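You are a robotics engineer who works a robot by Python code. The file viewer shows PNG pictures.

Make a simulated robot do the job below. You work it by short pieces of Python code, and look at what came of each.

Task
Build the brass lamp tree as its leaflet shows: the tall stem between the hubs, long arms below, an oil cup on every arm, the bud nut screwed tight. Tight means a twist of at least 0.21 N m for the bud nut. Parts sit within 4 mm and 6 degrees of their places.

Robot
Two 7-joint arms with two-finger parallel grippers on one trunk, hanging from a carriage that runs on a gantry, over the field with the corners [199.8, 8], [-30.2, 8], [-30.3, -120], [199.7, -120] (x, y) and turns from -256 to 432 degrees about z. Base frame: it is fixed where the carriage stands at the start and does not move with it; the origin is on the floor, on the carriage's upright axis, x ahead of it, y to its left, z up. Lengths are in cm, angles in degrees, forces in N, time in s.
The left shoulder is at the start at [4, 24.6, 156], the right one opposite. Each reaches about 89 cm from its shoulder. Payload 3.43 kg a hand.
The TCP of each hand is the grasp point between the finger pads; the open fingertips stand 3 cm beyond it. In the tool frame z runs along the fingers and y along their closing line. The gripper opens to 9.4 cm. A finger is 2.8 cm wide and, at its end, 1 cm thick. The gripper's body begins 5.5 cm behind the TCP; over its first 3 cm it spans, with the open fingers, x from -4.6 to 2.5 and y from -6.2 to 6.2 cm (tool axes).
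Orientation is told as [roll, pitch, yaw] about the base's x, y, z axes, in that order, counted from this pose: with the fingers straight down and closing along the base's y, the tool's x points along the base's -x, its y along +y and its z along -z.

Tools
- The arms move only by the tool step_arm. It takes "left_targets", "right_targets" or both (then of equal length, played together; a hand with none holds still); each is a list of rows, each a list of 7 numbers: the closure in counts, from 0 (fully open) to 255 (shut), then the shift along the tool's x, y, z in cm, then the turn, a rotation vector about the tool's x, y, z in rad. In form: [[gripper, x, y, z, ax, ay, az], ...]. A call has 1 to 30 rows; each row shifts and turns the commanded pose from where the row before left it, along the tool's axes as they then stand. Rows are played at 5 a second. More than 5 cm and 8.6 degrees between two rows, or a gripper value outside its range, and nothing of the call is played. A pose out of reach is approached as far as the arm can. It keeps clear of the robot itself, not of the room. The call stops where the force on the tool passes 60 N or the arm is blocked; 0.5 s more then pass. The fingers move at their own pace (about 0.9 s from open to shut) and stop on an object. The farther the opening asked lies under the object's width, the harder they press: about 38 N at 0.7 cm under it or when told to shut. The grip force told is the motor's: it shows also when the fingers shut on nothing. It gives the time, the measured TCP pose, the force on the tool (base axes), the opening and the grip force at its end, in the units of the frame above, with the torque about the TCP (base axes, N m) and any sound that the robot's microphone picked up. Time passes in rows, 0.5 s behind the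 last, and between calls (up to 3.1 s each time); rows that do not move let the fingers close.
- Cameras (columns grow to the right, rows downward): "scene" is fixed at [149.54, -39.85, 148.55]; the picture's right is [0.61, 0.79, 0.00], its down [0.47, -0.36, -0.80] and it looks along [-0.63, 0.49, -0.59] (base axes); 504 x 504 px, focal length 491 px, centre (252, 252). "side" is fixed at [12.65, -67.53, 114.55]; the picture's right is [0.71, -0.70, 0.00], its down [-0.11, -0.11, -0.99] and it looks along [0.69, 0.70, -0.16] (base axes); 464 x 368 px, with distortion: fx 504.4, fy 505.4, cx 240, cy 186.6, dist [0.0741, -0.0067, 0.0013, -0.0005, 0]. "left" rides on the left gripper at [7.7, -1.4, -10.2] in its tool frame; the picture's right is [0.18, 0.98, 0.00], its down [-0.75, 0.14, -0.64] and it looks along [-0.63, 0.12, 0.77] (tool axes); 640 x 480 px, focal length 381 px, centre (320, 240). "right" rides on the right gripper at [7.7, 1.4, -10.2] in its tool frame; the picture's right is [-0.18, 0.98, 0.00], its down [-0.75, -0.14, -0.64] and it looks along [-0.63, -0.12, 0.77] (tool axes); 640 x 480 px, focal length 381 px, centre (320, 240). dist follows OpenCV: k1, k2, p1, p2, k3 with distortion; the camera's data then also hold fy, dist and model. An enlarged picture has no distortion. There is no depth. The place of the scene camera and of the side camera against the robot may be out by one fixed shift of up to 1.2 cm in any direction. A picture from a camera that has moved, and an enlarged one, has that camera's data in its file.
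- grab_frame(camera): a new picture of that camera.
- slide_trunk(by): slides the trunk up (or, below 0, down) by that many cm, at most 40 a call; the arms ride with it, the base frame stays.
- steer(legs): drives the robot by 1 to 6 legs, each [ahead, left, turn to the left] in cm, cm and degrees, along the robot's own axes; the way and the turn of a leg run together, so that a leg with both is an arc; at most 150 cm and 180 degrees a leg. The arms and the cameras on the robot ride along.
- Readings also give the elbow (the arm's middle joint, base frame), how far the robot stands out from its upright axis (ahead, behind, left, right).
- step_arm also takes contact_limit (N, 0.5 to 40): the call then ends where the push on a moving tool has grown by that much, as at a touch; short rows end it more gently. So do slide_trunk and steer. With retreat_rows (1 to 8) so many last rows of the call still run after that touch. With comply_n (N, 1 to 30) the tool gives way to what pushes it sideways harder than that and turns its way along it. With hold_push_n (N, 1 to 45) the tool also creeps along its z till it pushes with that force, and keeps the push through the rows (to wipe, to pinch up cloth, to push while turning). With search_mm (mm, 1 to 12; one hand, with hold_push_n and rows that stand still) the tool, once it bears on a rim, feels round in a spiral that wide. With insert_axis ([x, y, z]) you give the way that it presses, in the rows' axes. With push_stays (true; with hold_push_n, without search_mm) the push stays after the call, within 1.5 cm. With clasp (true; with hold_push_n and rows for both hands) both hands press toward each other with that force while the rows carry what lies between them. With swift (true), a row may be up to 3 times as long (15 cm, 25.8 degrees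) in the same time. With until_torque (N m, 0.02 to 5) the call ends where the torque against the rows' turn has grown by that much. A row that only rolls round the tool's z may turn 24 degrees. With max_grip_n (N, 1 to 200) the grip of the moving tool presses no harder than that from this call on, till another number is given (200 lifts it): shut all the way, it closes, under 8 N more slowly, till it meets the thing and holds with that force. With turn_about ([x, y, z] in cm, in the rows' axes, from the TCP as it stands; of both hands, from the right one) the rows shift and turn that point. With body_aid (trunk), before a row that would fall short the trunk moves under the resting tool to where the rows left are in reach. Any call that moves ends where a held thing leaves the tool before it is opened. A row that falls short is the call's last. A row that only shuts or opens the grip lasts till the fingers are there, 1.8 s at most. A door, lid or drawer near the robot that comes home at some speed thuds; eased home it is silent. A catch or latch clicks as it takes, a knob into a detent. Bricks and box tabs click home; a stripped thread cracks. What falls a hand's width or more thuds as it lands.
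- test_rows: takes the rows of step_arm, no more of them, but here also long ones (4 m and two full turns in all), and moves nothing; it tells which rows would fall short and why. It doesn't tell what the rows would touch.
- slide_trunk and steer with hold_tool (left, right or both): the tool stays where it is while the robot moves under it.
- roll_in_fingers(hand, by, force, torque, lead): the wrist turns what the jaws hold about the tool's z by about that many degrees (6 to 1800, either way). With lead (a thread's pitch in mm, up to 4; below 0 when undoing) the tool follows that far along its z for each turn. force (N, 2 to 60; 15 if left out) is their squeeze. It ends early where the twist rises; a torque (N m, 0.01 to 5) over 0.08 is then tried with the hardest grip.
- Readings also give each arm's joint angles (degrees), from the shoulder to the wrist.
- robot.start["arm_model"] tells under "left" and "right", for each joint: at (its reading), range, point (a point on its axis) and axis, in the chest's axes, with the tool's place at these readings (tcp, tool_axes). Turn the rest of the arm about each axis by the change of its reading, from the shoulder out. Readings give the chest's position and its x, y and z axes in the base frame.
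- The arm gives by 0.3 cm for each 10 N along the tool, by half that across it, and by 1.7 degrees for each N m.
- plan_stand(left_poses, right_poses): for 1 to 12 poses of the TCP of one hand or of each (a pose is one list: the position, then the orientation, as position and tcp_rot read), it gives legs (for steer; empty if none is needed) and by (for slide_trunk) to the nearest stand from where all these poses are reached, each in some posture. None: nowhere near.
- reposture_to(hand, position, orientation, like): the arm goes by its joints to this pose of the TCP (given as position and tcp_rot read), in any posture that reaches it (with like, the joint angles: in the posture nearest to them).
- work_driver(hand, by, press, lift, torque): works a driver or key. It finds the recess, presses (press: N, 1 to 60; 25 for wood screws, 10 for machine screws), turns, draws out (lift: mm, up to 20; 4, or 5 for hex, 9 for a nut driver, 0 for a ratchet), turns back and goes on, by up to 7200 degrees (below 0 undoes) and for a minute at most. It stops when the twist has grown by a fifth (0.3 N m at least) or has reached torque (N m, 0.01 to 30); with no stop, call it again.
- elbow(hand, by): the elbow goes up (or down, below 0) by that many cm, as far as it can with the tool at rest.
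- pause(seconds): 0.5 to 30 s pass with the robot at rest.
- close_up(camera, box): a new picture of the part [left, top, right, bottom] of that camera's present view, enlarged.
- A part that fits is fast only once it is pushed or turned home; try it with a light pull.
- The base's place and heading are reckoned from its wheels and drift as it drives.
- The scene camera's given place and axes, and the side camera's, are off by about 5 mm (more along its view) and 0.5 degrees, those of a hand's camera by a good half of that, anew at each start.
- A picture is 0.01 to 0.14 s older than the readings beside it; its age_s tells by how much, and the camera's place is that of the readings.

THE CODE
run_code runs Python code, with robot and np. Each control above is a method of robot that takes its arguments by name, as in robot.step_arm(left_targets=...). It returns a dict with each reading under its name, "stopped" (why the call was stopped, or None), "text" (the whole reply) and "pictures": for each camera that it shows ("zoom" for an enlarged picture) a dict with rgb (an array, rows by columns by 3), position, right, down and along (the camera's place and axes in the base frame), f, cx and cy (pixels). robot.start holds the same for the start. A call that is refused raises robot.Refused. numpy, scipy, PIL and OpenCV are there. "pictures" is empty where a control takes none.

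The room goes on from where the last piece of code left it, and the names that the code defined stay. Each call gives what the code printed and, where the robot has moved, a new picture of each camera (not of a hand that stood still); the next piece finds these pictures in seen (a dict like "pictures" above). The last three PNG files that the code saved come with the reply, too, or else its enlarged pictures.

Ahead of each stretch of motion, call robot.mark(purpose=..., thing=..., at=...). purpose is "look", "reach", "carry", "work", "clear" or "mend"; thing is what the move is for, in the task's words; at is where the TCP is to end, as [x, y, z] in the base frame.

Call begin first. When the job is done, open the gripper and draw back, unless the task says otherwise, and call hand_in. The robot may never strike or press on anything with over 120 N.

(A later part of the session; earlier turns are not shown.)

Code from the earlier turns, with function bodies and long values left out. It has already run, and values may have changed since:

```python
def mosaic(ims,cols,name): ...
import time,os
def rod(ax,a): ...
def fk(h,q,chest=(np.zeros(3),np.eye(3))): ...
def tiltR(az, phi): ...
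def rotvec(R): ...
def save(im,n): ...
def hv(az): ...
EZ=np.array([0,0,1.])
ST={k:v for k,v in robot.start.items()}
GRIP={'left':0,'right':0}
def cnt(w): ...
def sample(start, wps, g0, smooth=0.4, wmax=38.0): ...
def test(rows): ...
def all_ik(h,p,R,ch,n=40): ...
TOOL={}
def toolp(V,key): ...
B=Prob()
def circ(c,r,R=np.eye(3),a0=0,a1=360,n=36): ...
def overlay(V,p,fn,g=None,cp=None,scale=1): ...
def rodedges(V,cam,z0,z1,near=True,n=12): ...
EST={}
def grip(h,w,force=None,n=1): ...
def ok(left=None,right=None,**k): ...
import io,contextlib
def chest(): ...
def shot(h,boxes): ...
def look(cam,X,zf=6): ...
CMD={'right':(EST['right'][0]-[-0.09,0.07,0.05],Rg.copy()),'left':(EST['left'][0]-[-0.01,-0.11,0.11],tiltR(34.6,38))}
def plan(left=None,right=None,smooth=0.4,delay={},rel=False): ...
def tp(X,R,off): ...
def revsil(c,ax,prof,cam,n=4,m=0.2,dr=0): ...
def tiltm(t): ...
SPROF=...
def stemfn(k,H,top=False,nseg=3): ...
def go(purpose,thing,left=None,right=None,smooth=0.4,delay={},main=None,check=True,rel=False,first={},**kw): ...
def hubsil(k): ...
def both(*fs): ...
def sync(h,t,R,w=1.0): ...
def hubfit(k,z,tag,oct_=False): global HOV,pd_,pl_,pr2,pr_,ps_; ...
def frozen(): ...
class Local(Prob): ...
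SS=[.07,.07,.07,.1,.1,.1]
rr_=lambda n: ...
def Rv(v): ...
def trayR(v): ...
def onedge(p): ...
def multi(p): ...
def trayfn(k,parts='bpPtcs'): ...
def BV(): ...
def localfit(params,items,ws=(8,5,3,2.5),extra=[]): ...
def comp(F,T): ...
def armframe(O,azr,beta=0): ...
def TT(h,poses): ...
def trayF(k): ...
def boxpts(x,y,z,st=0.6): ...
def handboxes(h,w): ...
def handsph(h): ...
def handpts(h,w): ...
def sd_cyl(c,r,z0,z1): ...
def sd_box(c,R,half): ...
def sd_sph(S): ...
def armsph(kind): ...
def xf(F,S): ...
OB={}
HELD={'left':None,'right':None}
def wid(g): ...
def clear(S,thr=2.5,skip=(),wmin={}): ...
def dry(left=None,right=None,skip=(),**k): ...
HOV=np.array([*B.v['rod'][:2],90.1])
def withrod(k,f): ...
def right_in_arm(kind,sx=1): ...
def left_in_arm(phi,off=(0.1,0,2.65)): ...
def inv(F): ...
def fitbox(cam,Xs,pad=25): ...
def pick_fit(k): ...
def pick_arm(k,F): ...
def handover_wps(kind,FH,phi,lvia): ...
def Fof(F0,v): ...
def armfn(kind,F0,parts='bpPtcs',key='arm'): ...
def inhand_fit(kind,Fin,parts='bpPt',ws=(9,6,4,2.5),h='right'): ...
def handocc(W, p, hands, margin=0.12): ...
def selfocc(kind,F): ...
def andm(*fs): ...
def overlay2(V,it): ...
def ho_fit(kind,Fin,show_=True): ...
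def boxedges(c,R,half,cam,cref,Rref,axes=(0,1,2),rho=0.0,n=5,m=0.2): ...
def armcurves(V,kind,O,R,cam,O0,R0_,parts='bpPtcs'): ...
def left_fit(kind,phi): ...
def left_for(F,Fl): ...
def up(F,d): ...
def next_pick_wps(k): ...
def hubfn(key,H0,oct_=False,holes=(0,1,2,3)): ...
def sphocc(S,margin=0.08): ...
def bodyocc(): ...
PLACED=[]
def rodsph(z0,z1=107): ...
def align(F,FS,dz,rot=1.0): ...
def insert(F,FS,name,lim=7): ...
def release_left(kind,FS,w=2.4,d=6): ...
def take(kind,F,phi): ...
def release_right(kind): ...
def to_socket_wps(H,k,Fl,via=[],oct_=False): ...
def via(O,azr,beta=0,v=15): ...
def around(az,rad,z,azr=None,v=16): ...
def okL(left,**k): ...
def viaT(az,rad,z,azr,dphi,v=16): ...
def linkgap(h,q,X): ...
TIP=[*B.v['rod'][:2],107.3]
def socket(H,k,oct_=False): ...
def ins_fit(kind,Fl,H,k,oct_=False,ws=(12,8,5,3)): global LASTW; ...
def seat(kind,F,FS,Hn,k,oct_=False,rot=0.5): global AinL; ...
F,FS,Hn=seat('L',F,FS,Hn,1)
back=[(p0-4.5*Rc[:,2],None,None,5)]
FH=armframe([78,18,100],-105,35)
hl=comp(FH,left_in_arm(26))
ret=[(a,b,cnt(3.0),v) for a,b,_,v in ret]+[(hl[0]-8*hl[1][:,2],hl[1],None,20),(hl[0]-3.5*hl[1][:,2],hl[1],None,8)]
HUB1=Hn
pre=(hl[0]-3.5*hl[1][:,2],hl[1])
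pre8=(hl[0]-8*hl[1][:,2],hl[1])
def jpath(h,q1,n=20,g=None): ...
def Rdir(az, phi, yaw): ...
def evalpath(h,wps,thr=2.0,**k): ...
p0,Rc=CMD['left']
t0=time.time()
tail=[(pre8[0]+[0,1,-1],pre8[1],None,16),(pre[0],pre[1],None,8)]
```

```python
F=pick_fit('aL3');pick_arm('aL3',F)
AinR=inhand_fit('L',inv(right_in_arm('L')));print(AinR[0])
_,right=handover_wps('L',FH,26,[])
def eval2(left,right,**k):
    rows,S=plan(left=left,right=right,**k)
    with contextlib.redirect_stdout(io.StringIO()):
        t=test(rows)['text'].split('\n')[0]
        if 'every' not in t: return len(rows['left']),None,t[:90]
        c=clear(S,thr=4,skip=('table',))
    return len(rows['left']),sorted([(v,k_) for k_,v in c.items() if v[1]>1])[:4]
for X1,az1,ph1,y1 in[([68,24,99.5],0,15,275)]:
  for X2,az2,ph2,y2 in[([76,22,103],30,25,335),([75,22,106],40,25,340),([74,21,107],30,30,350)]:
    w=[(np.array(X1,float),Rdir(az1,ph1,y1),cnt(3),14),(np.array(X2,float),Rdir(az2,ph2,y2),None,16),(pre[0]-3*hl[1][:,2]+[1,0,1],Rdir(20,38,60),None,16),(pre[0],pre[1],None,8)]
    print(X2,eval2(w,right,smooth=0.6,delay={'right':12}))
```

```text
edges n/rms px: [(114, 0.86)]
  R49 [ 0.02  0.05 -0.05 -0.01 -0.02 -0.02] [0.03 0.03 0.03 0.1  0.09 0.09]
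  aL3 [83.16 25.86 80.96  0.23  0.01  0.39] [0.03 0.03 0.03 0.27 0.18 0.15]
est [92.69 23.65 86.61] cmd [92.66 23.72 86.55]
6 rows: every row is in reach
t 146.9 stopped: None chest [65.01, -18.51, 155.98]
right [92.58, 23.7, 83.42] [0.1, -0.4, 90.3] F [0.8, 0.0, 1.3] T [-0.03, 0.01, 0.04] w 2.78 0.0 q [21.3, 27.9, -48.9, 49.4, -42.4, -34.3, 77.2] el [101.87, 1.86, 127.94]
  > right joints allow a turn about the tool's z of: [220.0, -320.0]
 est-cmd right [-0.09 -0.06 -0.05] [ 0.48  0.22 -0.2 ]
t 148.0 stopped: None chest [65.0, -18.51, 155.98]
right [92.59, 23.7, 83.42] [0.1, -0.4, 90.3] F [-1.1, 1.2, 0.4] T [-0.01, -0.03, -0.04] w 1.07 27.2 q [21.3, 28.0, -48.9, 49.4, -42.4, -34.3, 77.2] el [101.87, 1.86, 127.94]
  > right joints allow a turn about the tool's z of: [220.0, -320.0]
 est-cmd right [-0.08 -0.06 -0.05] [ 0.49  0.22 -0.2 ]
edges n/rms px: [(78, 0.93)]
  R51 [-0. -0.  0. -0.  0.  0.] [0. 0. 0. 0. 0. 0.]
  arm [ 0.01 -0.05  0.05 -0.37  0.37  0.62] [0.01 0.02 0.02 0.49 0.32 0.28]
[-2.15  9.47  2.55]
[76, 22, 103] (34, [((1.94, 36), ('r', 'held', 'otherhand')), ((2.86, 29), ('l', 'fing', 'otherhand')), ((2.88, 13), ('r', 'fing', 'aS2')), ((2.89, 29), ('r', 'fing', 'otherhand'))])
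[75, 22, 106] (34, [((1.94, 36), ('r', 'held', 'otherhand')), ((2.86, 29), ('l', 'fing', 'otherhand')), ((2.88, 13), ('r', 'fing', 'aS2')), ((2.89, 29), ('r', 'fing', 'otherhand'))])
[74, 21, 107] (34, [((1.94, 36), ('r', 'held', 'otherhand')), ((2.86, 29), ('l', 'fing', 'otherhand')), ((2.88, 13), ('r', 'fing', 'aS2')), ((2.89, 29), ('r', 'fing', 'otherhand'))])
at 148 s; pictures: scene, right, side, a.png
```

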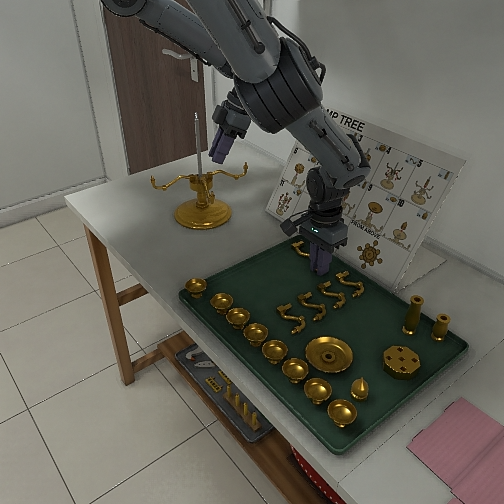

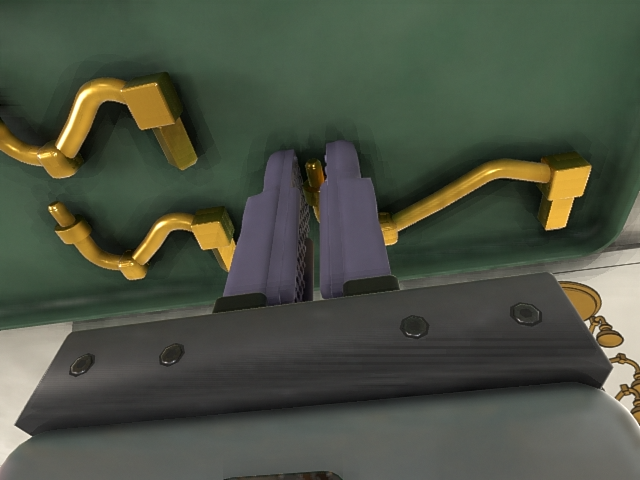

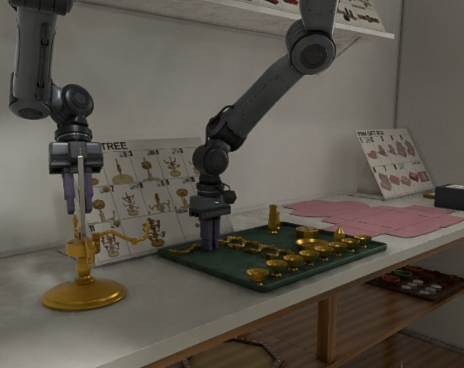

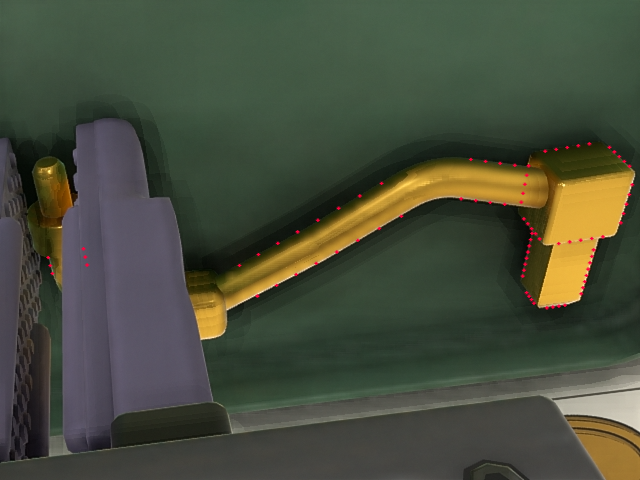

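```python
sample.__defaults__=(0.4,42.)
left=[(np.array([68,24,99.5]),Rdir(0,15,275),cnt(3),14),(np.array([75,22,106.]),Rdir(40,25,345),None,16),(pre[0]-2*hl[1][:,2]+[1,0,0.5],Rdir(20,40,78),None,16),(pre[0],pre[1],None,8)]
print(eval2(left,right,smooth=0.4,delay={'right':10}))
r=go('carry','long arm',left=left,right=right,smooth=0.4,delay={'right':10})
F=ho_fit('L',AinR)
hl=comp(F,left_in_arm(26));print(EST['left'][1].T@(hl[0]-EST['left'][0]),np.degrees(rotvec(EST['left'][1].T@hl[1])))
```

```text
(30, [((1.94, 32), ('r', 'held', 'otherhand')), ((2.93, 26), ('l', 'fing', 'otherhand')), ((2.97, 27), ('r', 'fing', 'otherhand'))])
30 rows: every row is in reach
t 155.7 stopped: None chest [65.01, -18.5, 156.0]
left [73.7, 16.62, 105.23] [-37.5, -20.7, 90.5] F [-0.2, -0.7, 0.3] T [0.0, -0.03, -0.02] w 2.92 0.1 q [-10.1, -4.6, -27.8, 95.8, -33.5, -52.4, 46.5] el [44.48, -19.25, 122.15]
right [76.31, 8.61, 103.32] [0.2, 55.1, -14.7] F [1.1, 0.1, -0.4] T [-0.07, -0.01, 0.0] w 1.07 27.0 q [-28.7, 14.1, 6.3, 105.1, -67.8, -15.9, 172.8] el [98.85, -24.87, 125.95]
  > left joints allow a turn about the tool's z of: [330.0, -10.0]
  > right joints allow a turn about the tool's z of: [0.0, -360.0]
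 est-cmd left [-0.03  0.14 -0.15] [-0.38  0.36 -0.03]
 est-cmd right [-0.05 -0.07  0.06] [0.15 0.09 0.11]
edges n/rms px: [(72, 1.1), (48, 1.21)]
  R52 [ 0.06 -0.02 -0.01 -0.04  0.04  0.06] [0.05 0.06 0.05 0.1  0.1  0.09]
  L52 [-0.06  0.02  0.01  0.04 -0.04 -0.08] [0.05 0.06 0.05 0.1  0.1  0.09]
  arm [ 0.02  0.02 -0.08 -0.04  0.38  0.33] [0.05 0.06 0.06 0.21 0.19 0.12]
arm in right [-2.18  9.5   2.61] [-2.15  9.47  2.55]
[ 0.14 -0.26  3.3 ] [-0.49 -1.26  0.42]
at 156 s; pictures: scene, right, left, side, a.png
```

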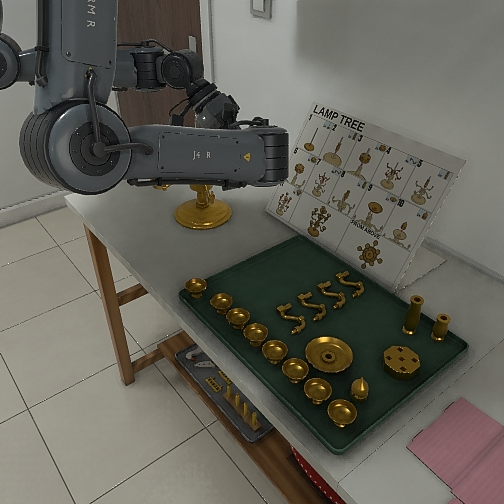

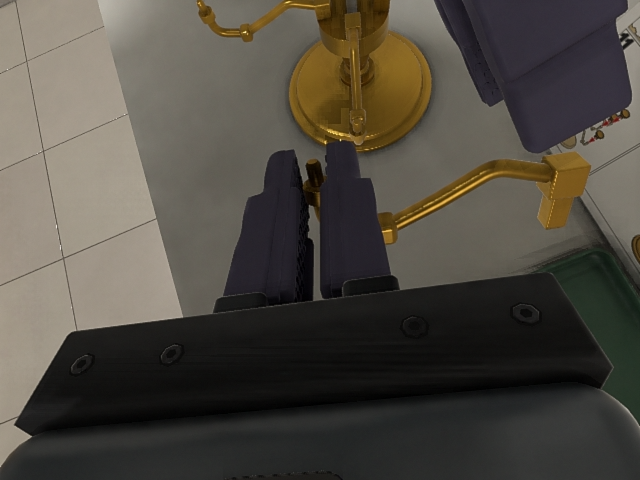

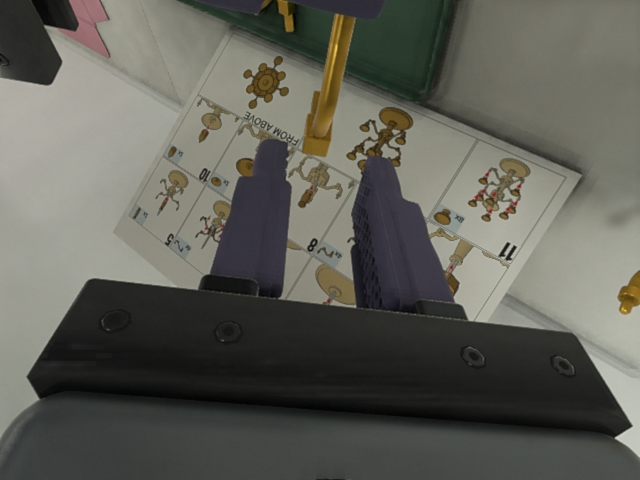

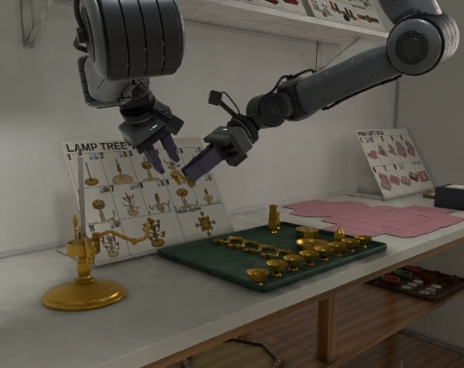

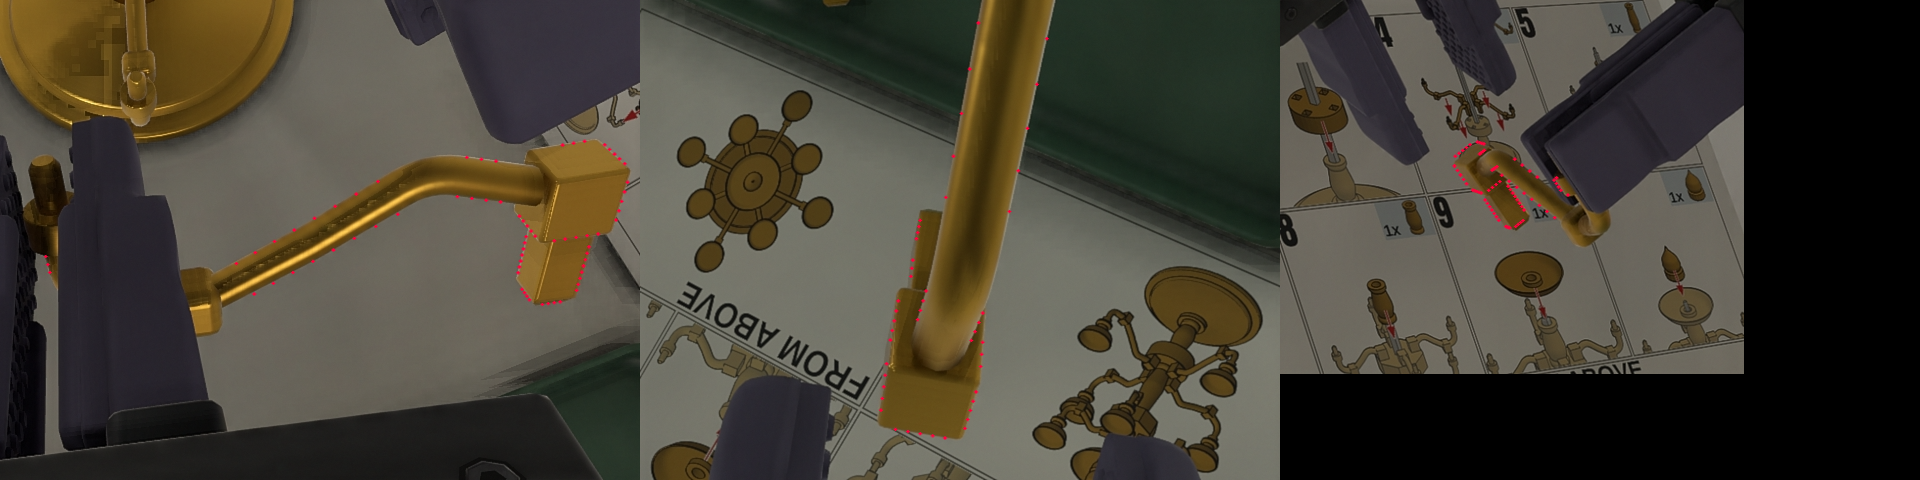

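```python
AinL=take('L',F,26)
H0=HUB1.copy();H0[3:5]=[0.3,0.6]
left=to_socket_wps(H0,2,AinL,[via([66,10,99],-120,12,18),around(-115,9,98.5,-160)])
V=BV();Rg=tiltR(88,42);pgT=V['tall']-[0,0,0.25]-2.0*Rg[:,2]
right=[(np.array([98,12,100.]),Rdir(120,35,40),cnt(4.2),20),(pgT-9*Rg[:,2]+[0,0,1],Rg,None,18),(pgT-4*Rg[:,2],Rg,None,8)]
dry(left=left,right=right,smooth=0.6)
```

```text
t 157.2 stopped: None chest [65.0, -18.51, 156.0]
left [75.86, 17.27, 102.91] [-37.3, -21.9, 91.1] F [-1.0, 0.0, 0.5] T [0.03, 0.03, -0.05] w 2.92 0.2 q [-7.7, -5.0, -32.2, 89.3, -25.2, -47.8, 42.3] el [45.0, -18.09, 122.27]
  > left joints allow a turn about the tool's z of: [330.0, -10.0]
 est-cmd left [-0.05  0.05 -0.18] [-0.38  0.24 -0.04]
t 158.0 stopped: None chest [65.0, -18.51, 156.0]
left [75.9, 17.25, 102.93] [-37.3, -22.0, 90.9] F [0.4, 0.7, 0.5] T [-0.01, -0.01, 0.02] w 1.14 38.3 q [-7.7, -5.0, -32.2, 89.3, -25.1, -47.8, 42.3] el [45.0, -18.09, 122.27]
  > left joints allow a turn about the tool's z of: [330.0, -10.0]
 est-cmd left [-0.01  0.03 -0.16] [-0.32  0.25 -0.13]
t 158.0 stopped: None chest [65.0, -18.51, 156.0]
right [76.29, 8.59, 103.29] [0.3, 55.1, -14.7] F [0.1, 0.0, -1.2] T [-0.03, -0.02, 0.0] w 1.07 26.7 q [-28.7, 14.1, 6.2, 105.0, -67.8, -15.9, 172.7] el [98.85, -24.87, 125.95]
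  > left joints allow a turn about the tool's z of: [330.0, -10.0]
6 rows: every row is in reach
t 160.0 stopped: None chest [65.0, -18.51, 156.0]
right [79.18, 7.81, 105.43] [14.4, 53.6, 2.2] F [-0.3, -0.5, -0.2] T [0.01, 0.03, -0.02] w 2.79 0.0 q [-31.7, 18.0, 9.2, 109.9, -69.2, -12.7, 166.8] el [101.33, -25.48, 127.22]
  > right joints allow a turn about the tool's z of: [10.0, -360.0]
 est-cmd right [-0.08 -0.05  0.05] [ 0.25 -0.21 -0.25]
edges n/rms px: [(69, 1.08), (28, 0.98), (31, 1.1)]
  R55 [ 0.03 -0.02 -0.04 -0.04  0.01  0.07] [0.05 0.05 0.05 0.1  0.1  0.09]
  L55 [-0.03  0.02  0.04  0.03 -0.02 -0.07] [0.05 0.05 0.05 0.1  0.1  0.09]
  arm [-0.01  0.04 -0.01 -0.1   0.53 -0.56] [0.05 0.05 0.05 0.14 0.19 0.1 ]
arm in left [0.55 0.02 3.64] nominal [0.55 0.   3.58] turn [-0.34  0.49  0.45]
22 rows: every row is in reach
clearances: [((0.69, 21), ('l', 'fing', 'rod')), ((0.73, 24), ('l', 'held', 'hub')), ((1.2, 24), ('l', 'held', 'rod')), ((1.37, 24), ('l', 'body', 'rod')), ((2.06, 21), ('l', 'held', 'placed1')), ((2.13, 24), ('l', 'held', 'placed3'))]
at 160 s; pictures: scene, right, left, side, a.png
```

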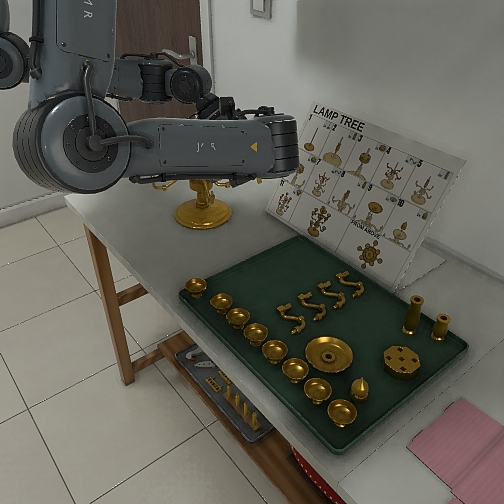

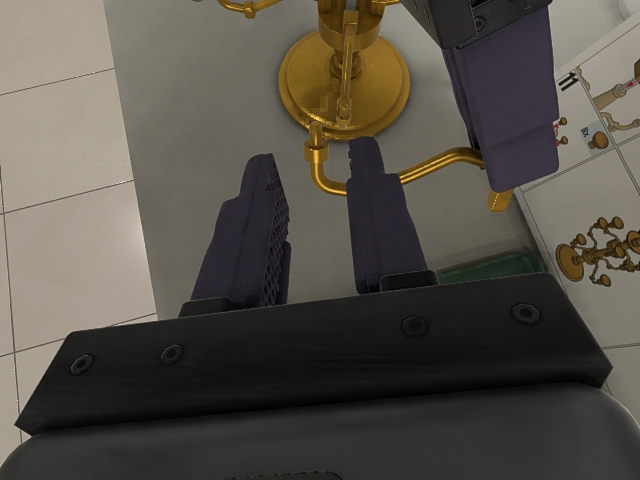

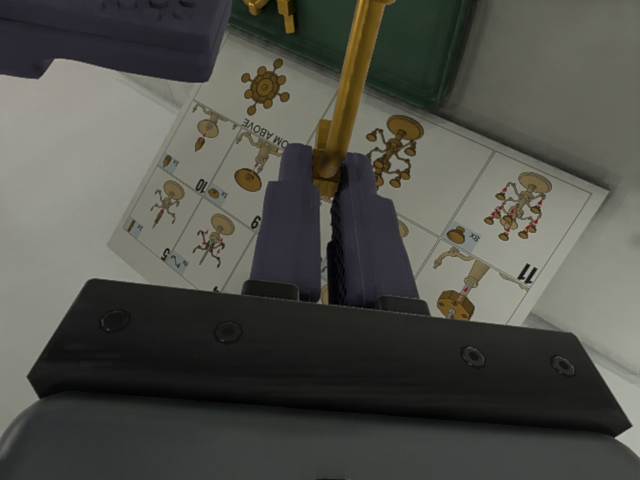

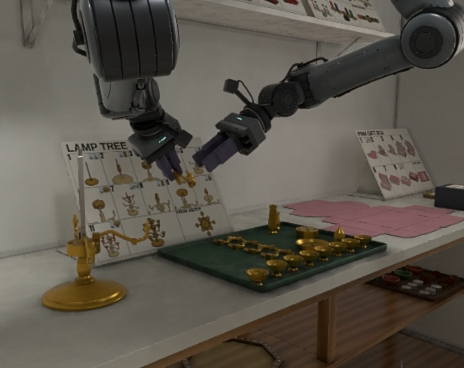

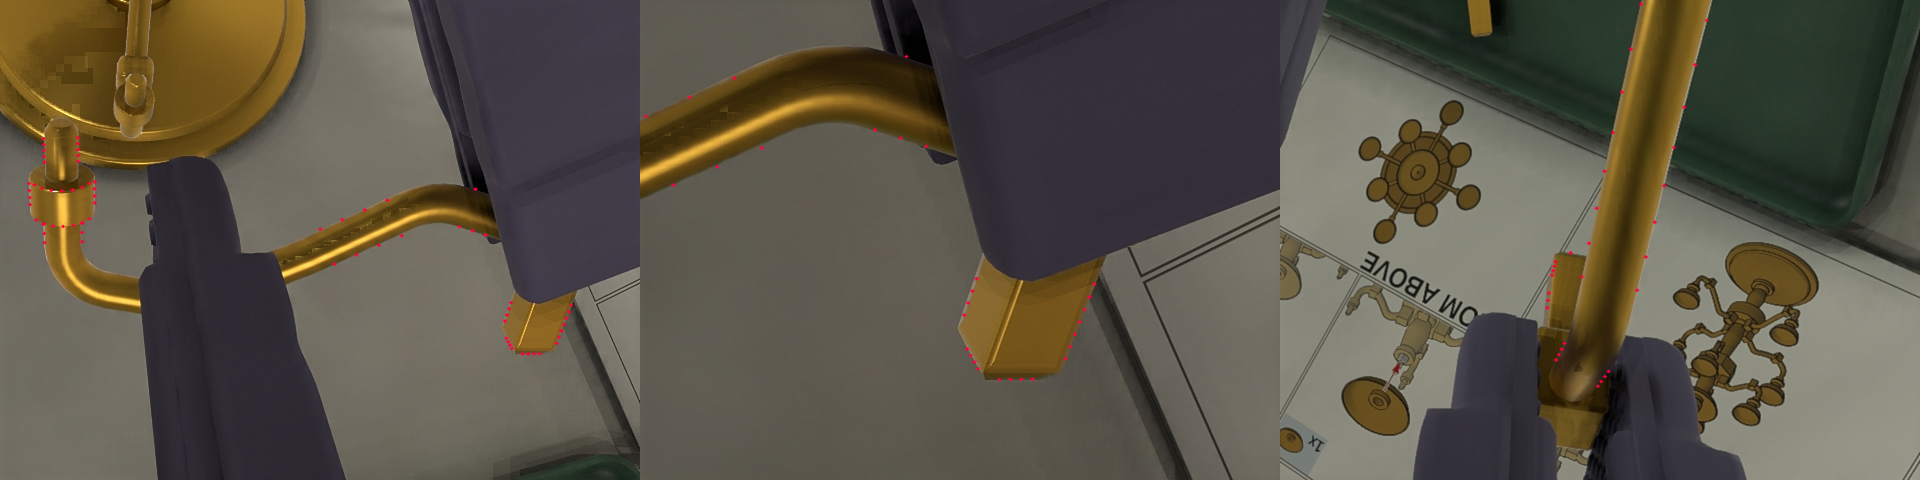

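```python
r=go('carry','long arm',left=left,right=right,smooth=0.6,main='left')
F,FS,Hn=ins_fit('L',AinL,H0,2,ws=(16,12,8,5,3))
```

```text
22 rows: every row is in reach
t 164.8 stopped: None chest [65.0, -18.51, 156.0]
left [52.87, 18.28, 96.21] [-0.9, -25.2, -19.0] F [0.4, -0.1, -0.1] T [0.03, -0.01, 0.02] w 1.13 38.5 q [27.9, 23.6, -53.6, 70.5, -69.3, -24.4, -4.9] el [27.53, -0.67, 128.72]
right [116.27, 20.22, 92.55] [0.1, -42.3, 87.6] F [0.1, 0.3, -0.5] T [0.0, 0.0, -0.02] w 4.13 0.1 q [-25.1, 38.3, 0.9, 74.3, -11.1, -5.2, 41.3] el [110.88, -19.41, 130.53]
  > left joints allow a turn about the tool's z of: [220.0, -220.0]
  > right joints allow a turn about the tool's z of: [350.0, -260.0]
 est-cmd left [-0.01 -0.04  0.04] [-0.18  0.62  0.34]
 est-cmd right [-0.01 -0.1   0.02] [ 0.32  0.03 -0.26]
edges n/rms px: [(48, 0.98), (21, 1.02), (56, 0.76), (0, 0), (23, 1.31), (43, 0.91), (0, 0)]
  L56 [ 0.03 -0.08 -0.02  0.13 -0.01 -0.04] [0.03 0.06 0.02 0.11 0.1  0.12]
  arm [ 0.03 -0.08 -0.02 -0.01  0.1  -0.09] [0.03 0.06 0.02 0.17 0.15 0.13]
  H [ 56.29  17.14  90.14  -0.69   0.17 -20.1 ] [0.03 0.06 0.02 0.13 0.17 0.15]
est-cmd [ 0.01 -0.11  0.02] arm in left [0.54 0.01 3.64]
in socket frame: O [0.25 0.19 2.49] tip [0.29 0.17 0.69] turn [-0.35 -1.34  0.39]
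at 165 s; pictures: scene, right, left, side, a.png
```

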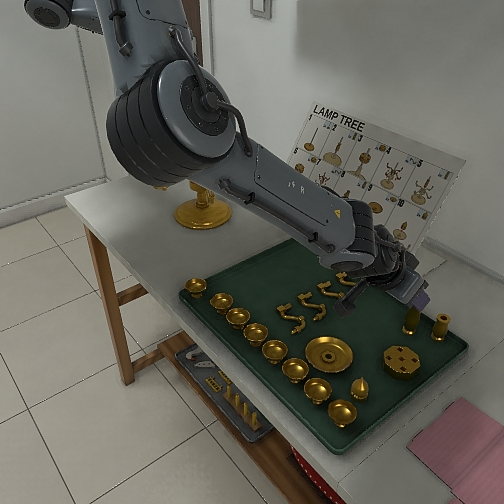

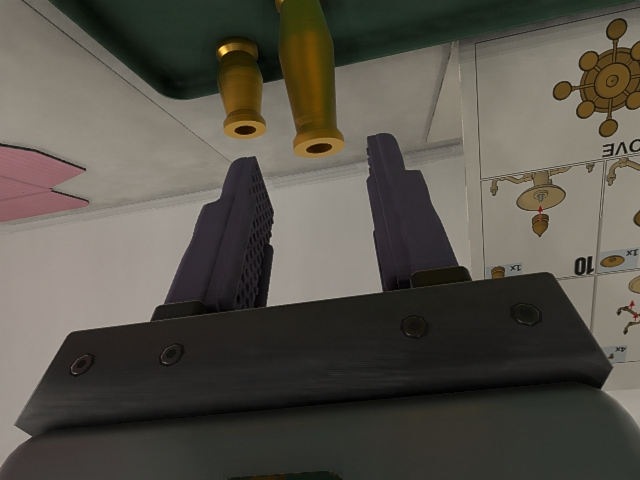

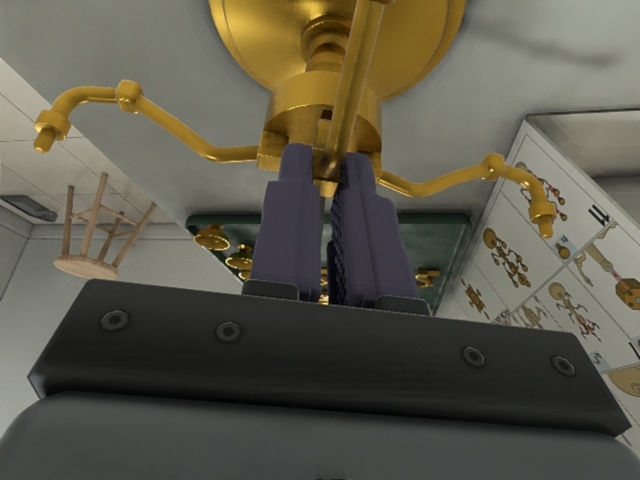

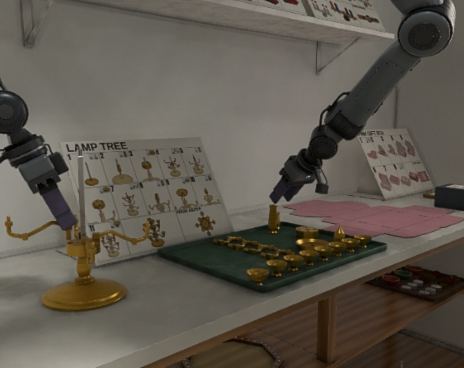

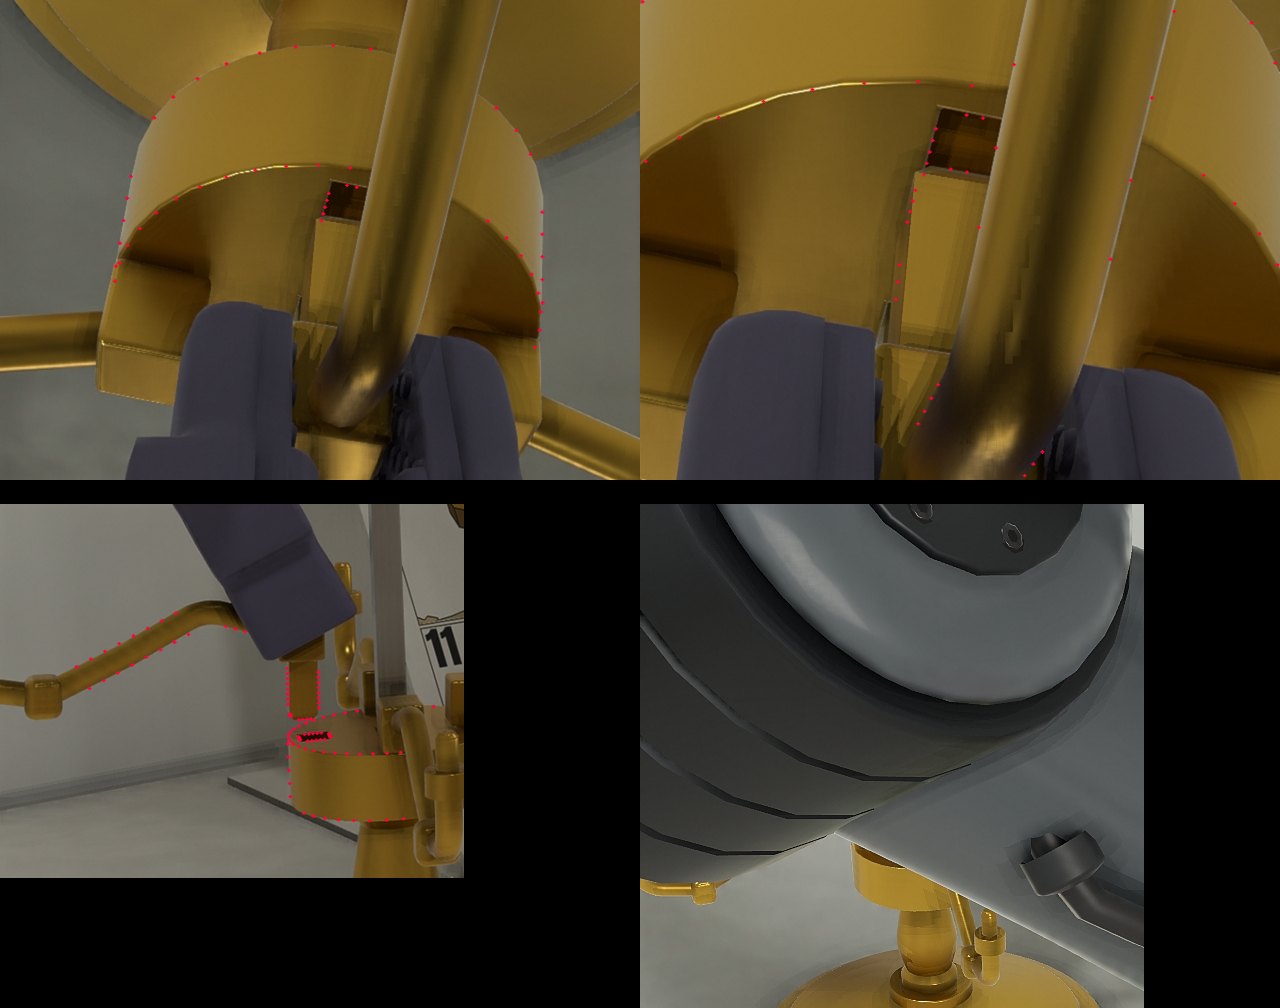

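```python
F,FS,Hn=seat('L',F,FS,Hn,2,rot=0.7)
```

```text
4 rows: every row is in reach
t 165.8 stopped: None chest [65.0, -18.52, 156.0]
left [53.21, 18.29, 95.72] [-0.7, -26.7, -19.6] F [-0.1, -0.4, 0.5] T [0.01, -0.02, 0.02] w 1.13 38.3 q [28.2, 22.8, -53.7, 68.3, -68.8, -22.8, -6.9] el [28.31, -0.58, 128.48]
  > left joints allow a turn about the tool's z of: [220.0, -220.0]
 est-cmd left [ 0.02 -0.15  0.07] [0.05 0.1  0.04]
edges n/rms px: [(49, 0.79), (21, 0.96), (55, 0.85), (0, 0), (23, 0.41), (43, 0.95), (0, 0)]
  L57 [-0.02 -0.01 -0.05  0.11 -0.01 -0.05] [0.03 0.06 0.02 0.11 0.11 0.12]
  arm [-0.02 -0.02 -0.05 -0.33  0.42 -0.18] [0.03 0.06 0.02 0.17 0.15 0.13]
  H [ 56.27  17.12  90.13  -0.69   0.28 -20.09] [0.03 0.06 0.02 0.13 0.17 0.15]
est-cmd [ 0.   -0.16  0.02] arm in left [ 0.54 -0.01  3.65]
in socket frame: O [-0.06  0.03  2.06] tip [-0.05  0.03  0.26] turn [ 0.05 -0.14 -0.33]
t 168.1 stopped: stopped in row 8 (left hand): the force on the tool changed by as much as was asked; the commanded pose now lies on the row's line, as far along as the tool got chest [65.0, -18.51, 155.99]
left [53.15, 18.39, 93.66] [-0.8, -27.2, -19.7] F [0.2, -0.2, 0.9] T [0.01, -0.05, 0.0] w 1.13 38.1 q [28.5, 21.3, -54.8, 63.1, -66.3, -21.2, -10.9] el [28.75, -0.15, 128.27]
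  > left joints allow a turn about the tool's z of: [210.0, -240.0]
  > stopped in row 8 (left hand): the force on the tool changed by as much as was asked; the commanded pose now lies on the row's line, as far along as the tool got
 est-cmd left [-0.01 -0.03 -0.01] [-0.1  -0.31 -0.14]
left to go 0.034725219557373066
edges n/rms px: [(32, 1.29), (13, 1.09), (38, 0.75), (0, 0), (14, 0.54), (16, 0.74), (0, 0)]
  L58 [-0.01 -0.05 -0.02  0.05 -0.04 -0.01] [0.03 0.06 0.02 0.11 0.11 0.12]
  arm [-0.02 -0.06  0.01 -0.16 -0.27 -0.1 ] [0.03 0.06 0.02 0.26 0.27 0.17]
  H [ 56.29  17.16  90.12  -0.16   0.05 -21.11] [0.03 0.06 0.02 0.16 0.14 1.  ]
est-cmd [-0.03 -0.09 -0.03] arm in left [ 0.54 -0.    3.61]
in socket frame: O [0.04 0.   0.06] tip [ 0.02  0.01 -1.74] turn [0.21 0.85 0.6 ]
at 168 s; pictures: scene, left, side, a.png
```

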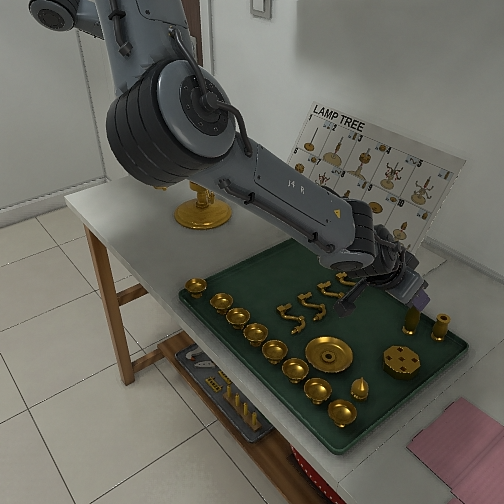

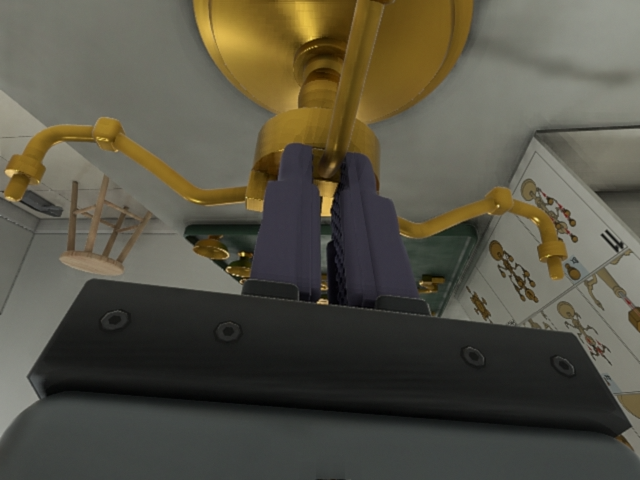

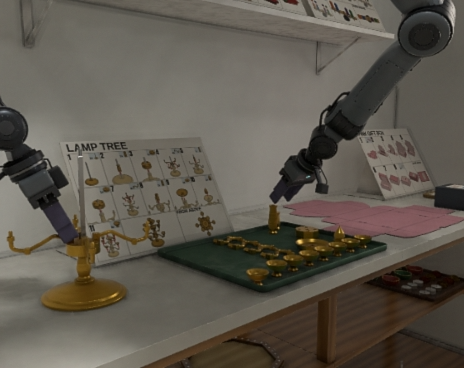

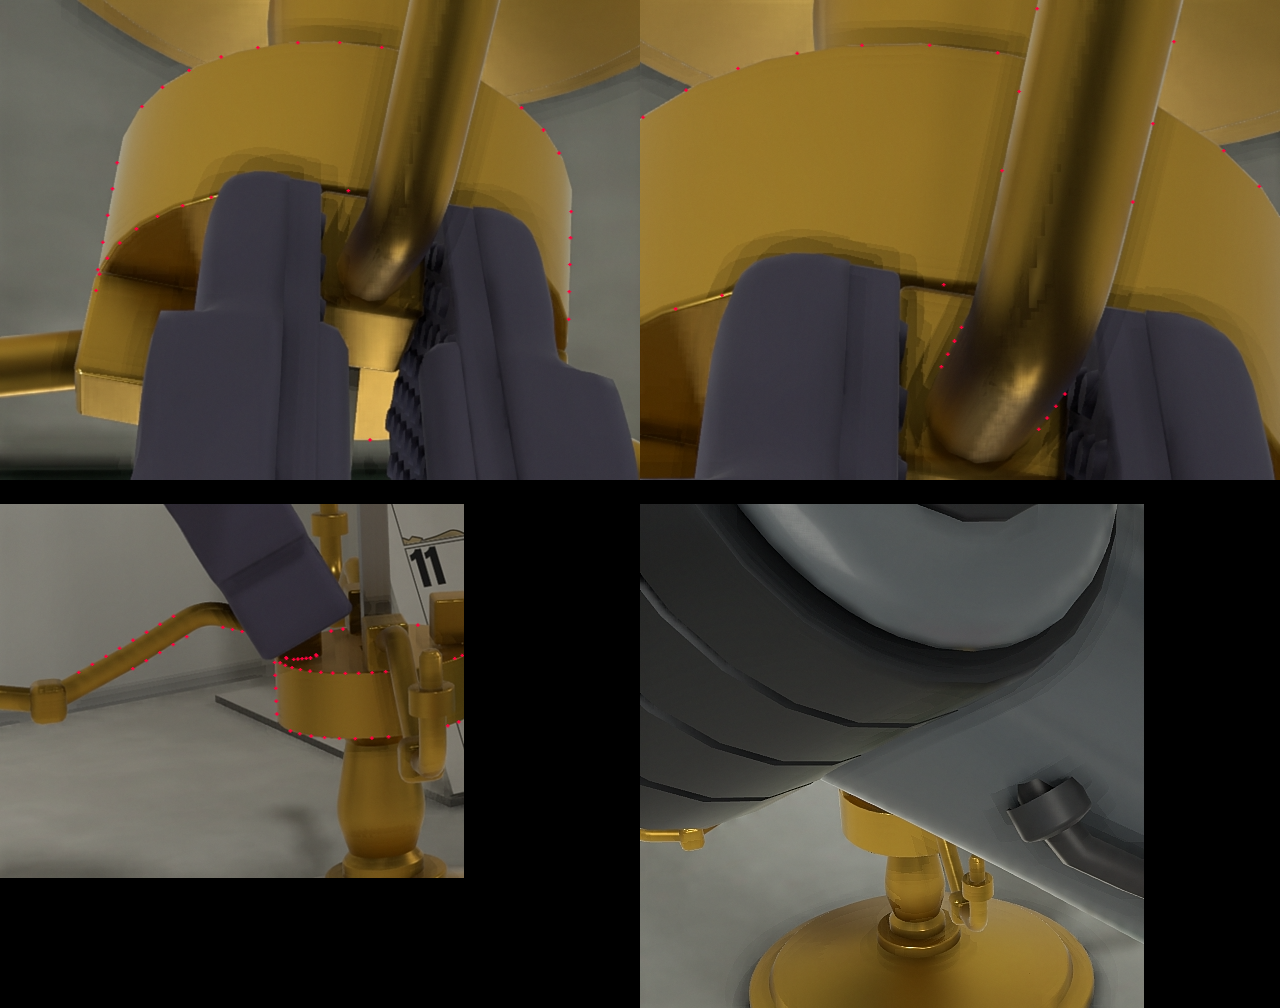

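```python
HUB1=Hn
p0,Rc=CMD['left'];HELD['left']=None;PLACED.append(('L',FS));OB['placed%d'%len(PLACED)]=sd_sph(xf(FS,armsph('L')))
left=[(p0-6*Rc[:,2],None,None,10),(np.array([43,11,104.]),tiltR(5,32),cnt(3.0),16)]
r=go('clear','long arm',left=left,first={'left':2.0})
pa,=shot('right',[[240,40,400,160+20]])
its=[(pa,lambda V,c:[circ(V['tall'],r,n=24) for r in V['stemd']]+revsil(V['tall']-[0,0,8],EZ,SPROF[8][2:],c,8))]
W=localfit({pa['key']:(np.zeros(6),SS),'tall':(B.v['tall'],0.03)},its,ws=(14,9,5,3));save(overlay(W,*its[0]),'a.png')
EST['right']=toolp(W,pa['key']);print(EST['right'][0]-CMD['right'][0])
pgT=W['tall']-[0,0,0.25]-2.0*Rg[:,2]
```

```text
10 rows: every row is in reach
t 170.8 stopped: None chest [65.0, -18.51, 156.0]
left [43.11, 10.91, 104.17] [0.0, -31.8, 5.3] F [0.2, 0.3, -0.4] T [-0.02, -0.03, 0.0] w 3.0 0.1 q [3.5, 50.0, -34.8, 106.7, -61.1, -16.7, 17.6] el [15.11, -14.28, 132.9]
  > left joints allow a turn about the tool's z of: [200.0, -160.0]
 est-cmd left [ 0.06 -0.09  0.21] [-0.05  0.23  0.27]
edges n/rms px: [(64, 0.68)]
  R59 [ 0.04  0.03 -0.04  0.02 -0.01 -0.01] [0.03 0.05 0.03 0.09 0.08 0.1 ]
  tall [116.41  24.31  88.34] [0.03 0.03 0.03]
[ 0.02 -0.09 -0.01]
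at 171 s; pictures: scene, left, side, a.png
```

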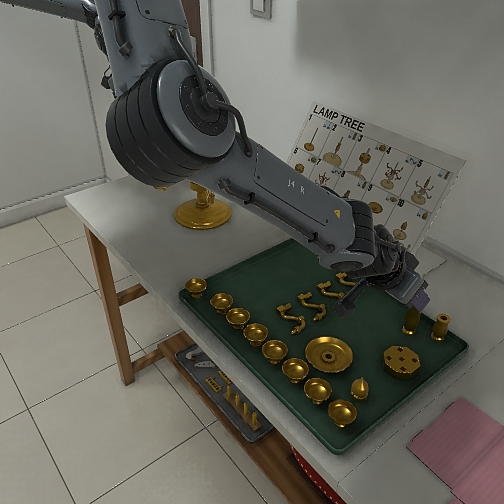

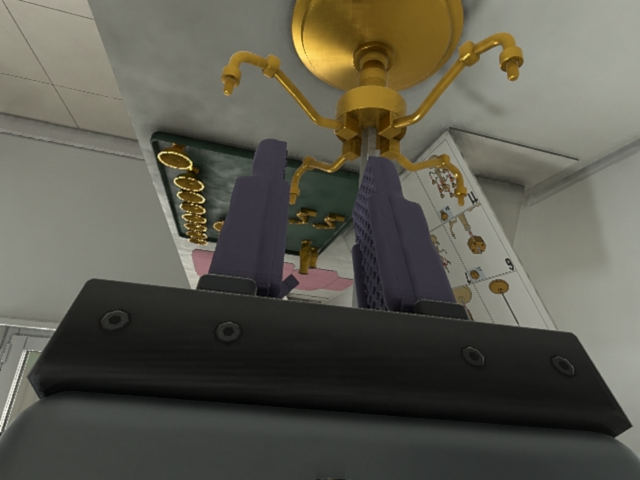

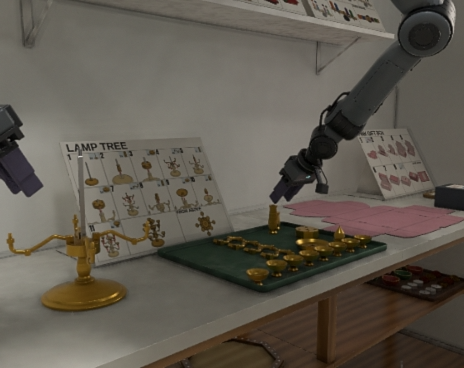

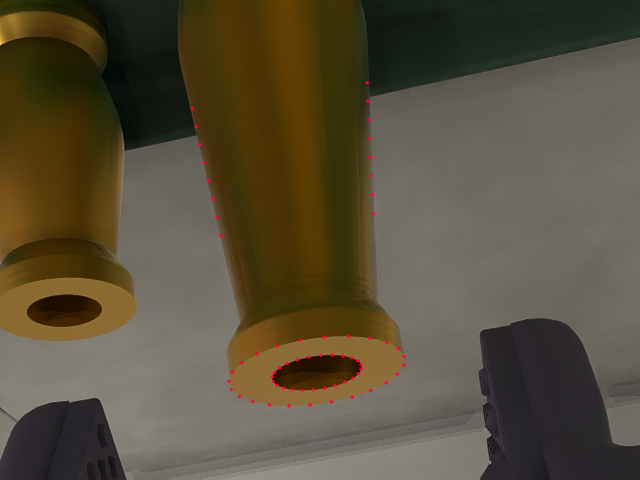

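```python
r=go('reach','tall stem',right=[(pgT,Rg,None,5)],rel=True)
r=grip('right',None,18)
assert 2.2<r['right_grip_width']<2.7
OB.pop('tall');tin=Rg.T@(W['tall']-pgT);dn=Rg.T@[0,0,-1]
HELD['right']=np.array([[*(tin+s*dn),1.25] for s in np.linspace(0.5,6.8,8)])
rodxy=B.v['rod2'][:2];Rh=tiltR(115,42);p0,Rc=CMD['right']
wps=[(p0+[0,0,5],None,None,9),(tp([76,18,116.5],tiltR(108,42),tin),tiltR(108,42),None,20),(tp([*rodxy,116.0],Rh,tin),Rh,None,14)]
dry(right=wps,smooth=0.6)
print(ok(right=wps+[(wps[-1][0]-[0,0,18],Rh,None,10)],smooth=0.6))
```

```text
7 rows: every row is in reach
t 172.5 stopped: None chest [65.0, -18.51, 156.0]
right [116.46, 22.79, 89.59] [0.1, -42.2, 87.6] F [0.8, 0.8, 0.1] T [0.0, 0.02, -0.01] w 4.13 0.1 q [-15.6, 36.1, -3.3, 62.9, -11.6, -2.0, 38.1] el [109.34, -15.22, 128.51]
  > right joints allow a turn about the tool's z of: [330.0, -290.0]
 est-cmd right [ 0.03 -0.3  -0.06] [ 0.54  0.1  -0.53]
t 174.4 stopped: None chest [65.0, -18.51, 156.0]
right [116.51, 22.84, 89.57] [0.1, -42.2, 88.0] F [1.2, -0.3, -0.2] T [0.02, -0.01, 0.03] w 2.41 18.8 q [-15.4, 36.2, -3.4, 62.5, -11.9, -1.7, 37.9] el [109.31, -14.89, 128.77]
  > right joints allow a turn about the tool's z of: [330.0, -290.0]
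 est-cmd right [ 0.12 -0.24 -0.  ] [ 0.46  0.08 -0.18]
25 rows: every row is in reach
clearances: [((0.01, 0), ('r', 'held', 'table')), ((0.7, 24), ('r', 'held', 'rod'))]
every row is in reach
at 174 s; pictures: scene, right, side
```

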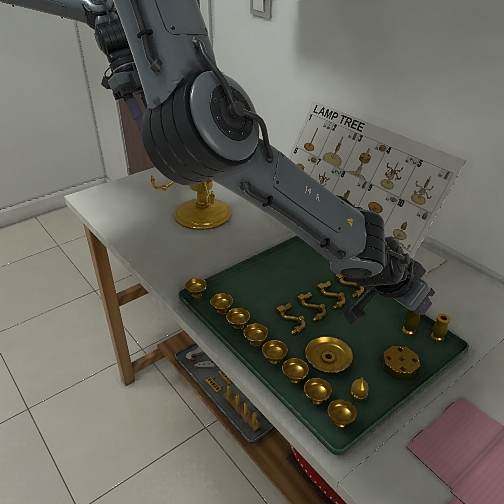

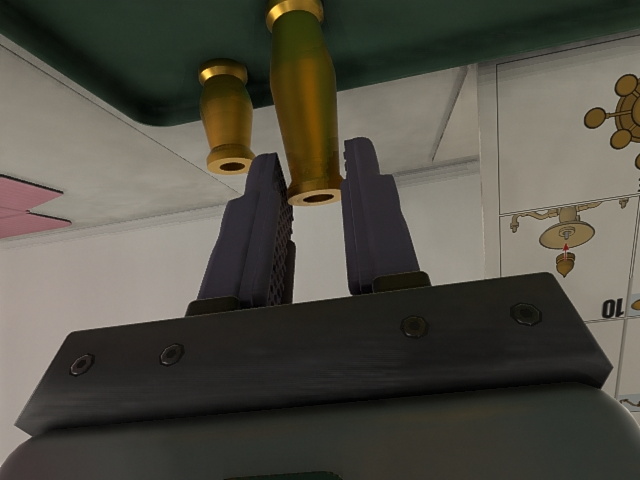

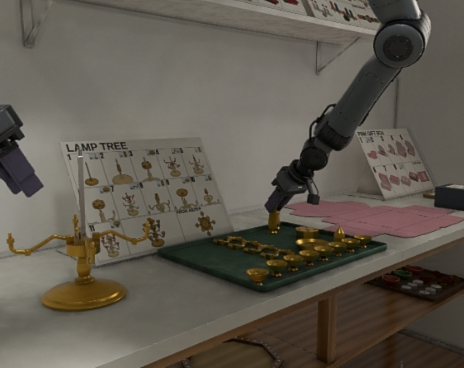

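```python
wps=[(p0+[0,0,5],None,None,9),(tp([76,18,117.5],tiltR(108,42),tin),tiltR(108,42),None,20),(tp([*rodxy,116.3],Rh,tin),Rh,None,13)]
r=go('carry','tall stem',right=wps,smooth=0.6)
def stem_hover(H,ztop,ws=(12,8,5,3)):
    global HOV
    HOV=np.array([*B.v['rod2'][:2],ztop-H])
    pr_,=shot('right',[[180,0,460,210]]);ps_=look('scene',HOV+[0,0,1],6);pd_=look('side',HOV+[0,0,1],6);kr=pr_['key']
    occ=andm(handocc(None,None,[('left',EST['left'],ST['left_grip_width']),('right',TOOL[kr],ST['right_grip_width'])],0.1),bodyocc())
    rr_=lambda V,c:rodedges(V,c,min(101,HOV[2]-5),min(105.2,HOV[2]-0.8),False,8)
    its=[(pr_,stemfn('s',H,True),occ),(ps_,both(stemfn('s',H),rr_),occ),(pd_,both(stemfn('s',H),rr_),occ)]
    def held(V):
        t,R=toolp(V,kr);top=V['s'][:3]+H*tiltm(V['s'][3:5])[:,2];return (R.T@(top-t)-tin)/np.array([0.15,0.04,0.15])
    W=localfit({kr:(np.zeros(6),SS),'s':([*HOV,0,0],[1,1,1,3,3]),'sdr':([0],0.04),'rod':(B.v['rod2'],[.1,.1,1])},its,ws=ws,extra=[('held',held)])
    mosaic([overlay2(W,it) for it in its],3,'a.png');EST['right']=toolp(W,kr)
    ax=tiltm(W['s'][3:5])[:,2];print('bottom offset',W['s'][:2]-W['rod'][:2],'top offset',(W['s'][:3]+H*ax)[:2]-W['rod'][:2],'est-cmd',EST['right'][0]-CMD['right'][0])
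    return W
W=stem_hover(8,116.3)
```

```text
26 rows: every row is in reach
t 179.9 stopped: None chest [65.0, -18.51, 156.01]
right [56.88, 15.87, 117.73] [-0.1, -42.0, 115.0] F [0.4, 0.6, -2.5] T [-0.03, -0.03, 0.05] w 2.41 18.1 q [-10.4, -5.2, -58.7, 117.1, 71.0, -54.2, -44.9] el [83.95, -17.35, 122.76]
  > right joints allow a turn about the tool's z of: [20.0, -140.0]
 est-cmd right [ 0.04 -0.08  0.12] [-0.02 -0.04 -0.09]
edges n/rms px: [(56, 0.91), (54, 0.57), (45, 0.88)]
  R62 [ 0.06  0.04  0.02  0.01 -0.04 -0.  ] [0.02 0.03 0.02 0.1  0.09 0.1 ]
  s [ 56.29  17.31 108.45   0.81   0.36] [0.01 0.01 0.01 0.19 0.12]
  sdr [0.01] [0.]
  rod [ 56.35  17.1  -20.93] [0.02 0.01 0.87]
bottom offset [-0.06  0.21] top offset [-0.01  0.1 ] est-cmd [ 0.09 -0.04  0.14]
at 180 s; pictures: scene, right, side, a.png
```

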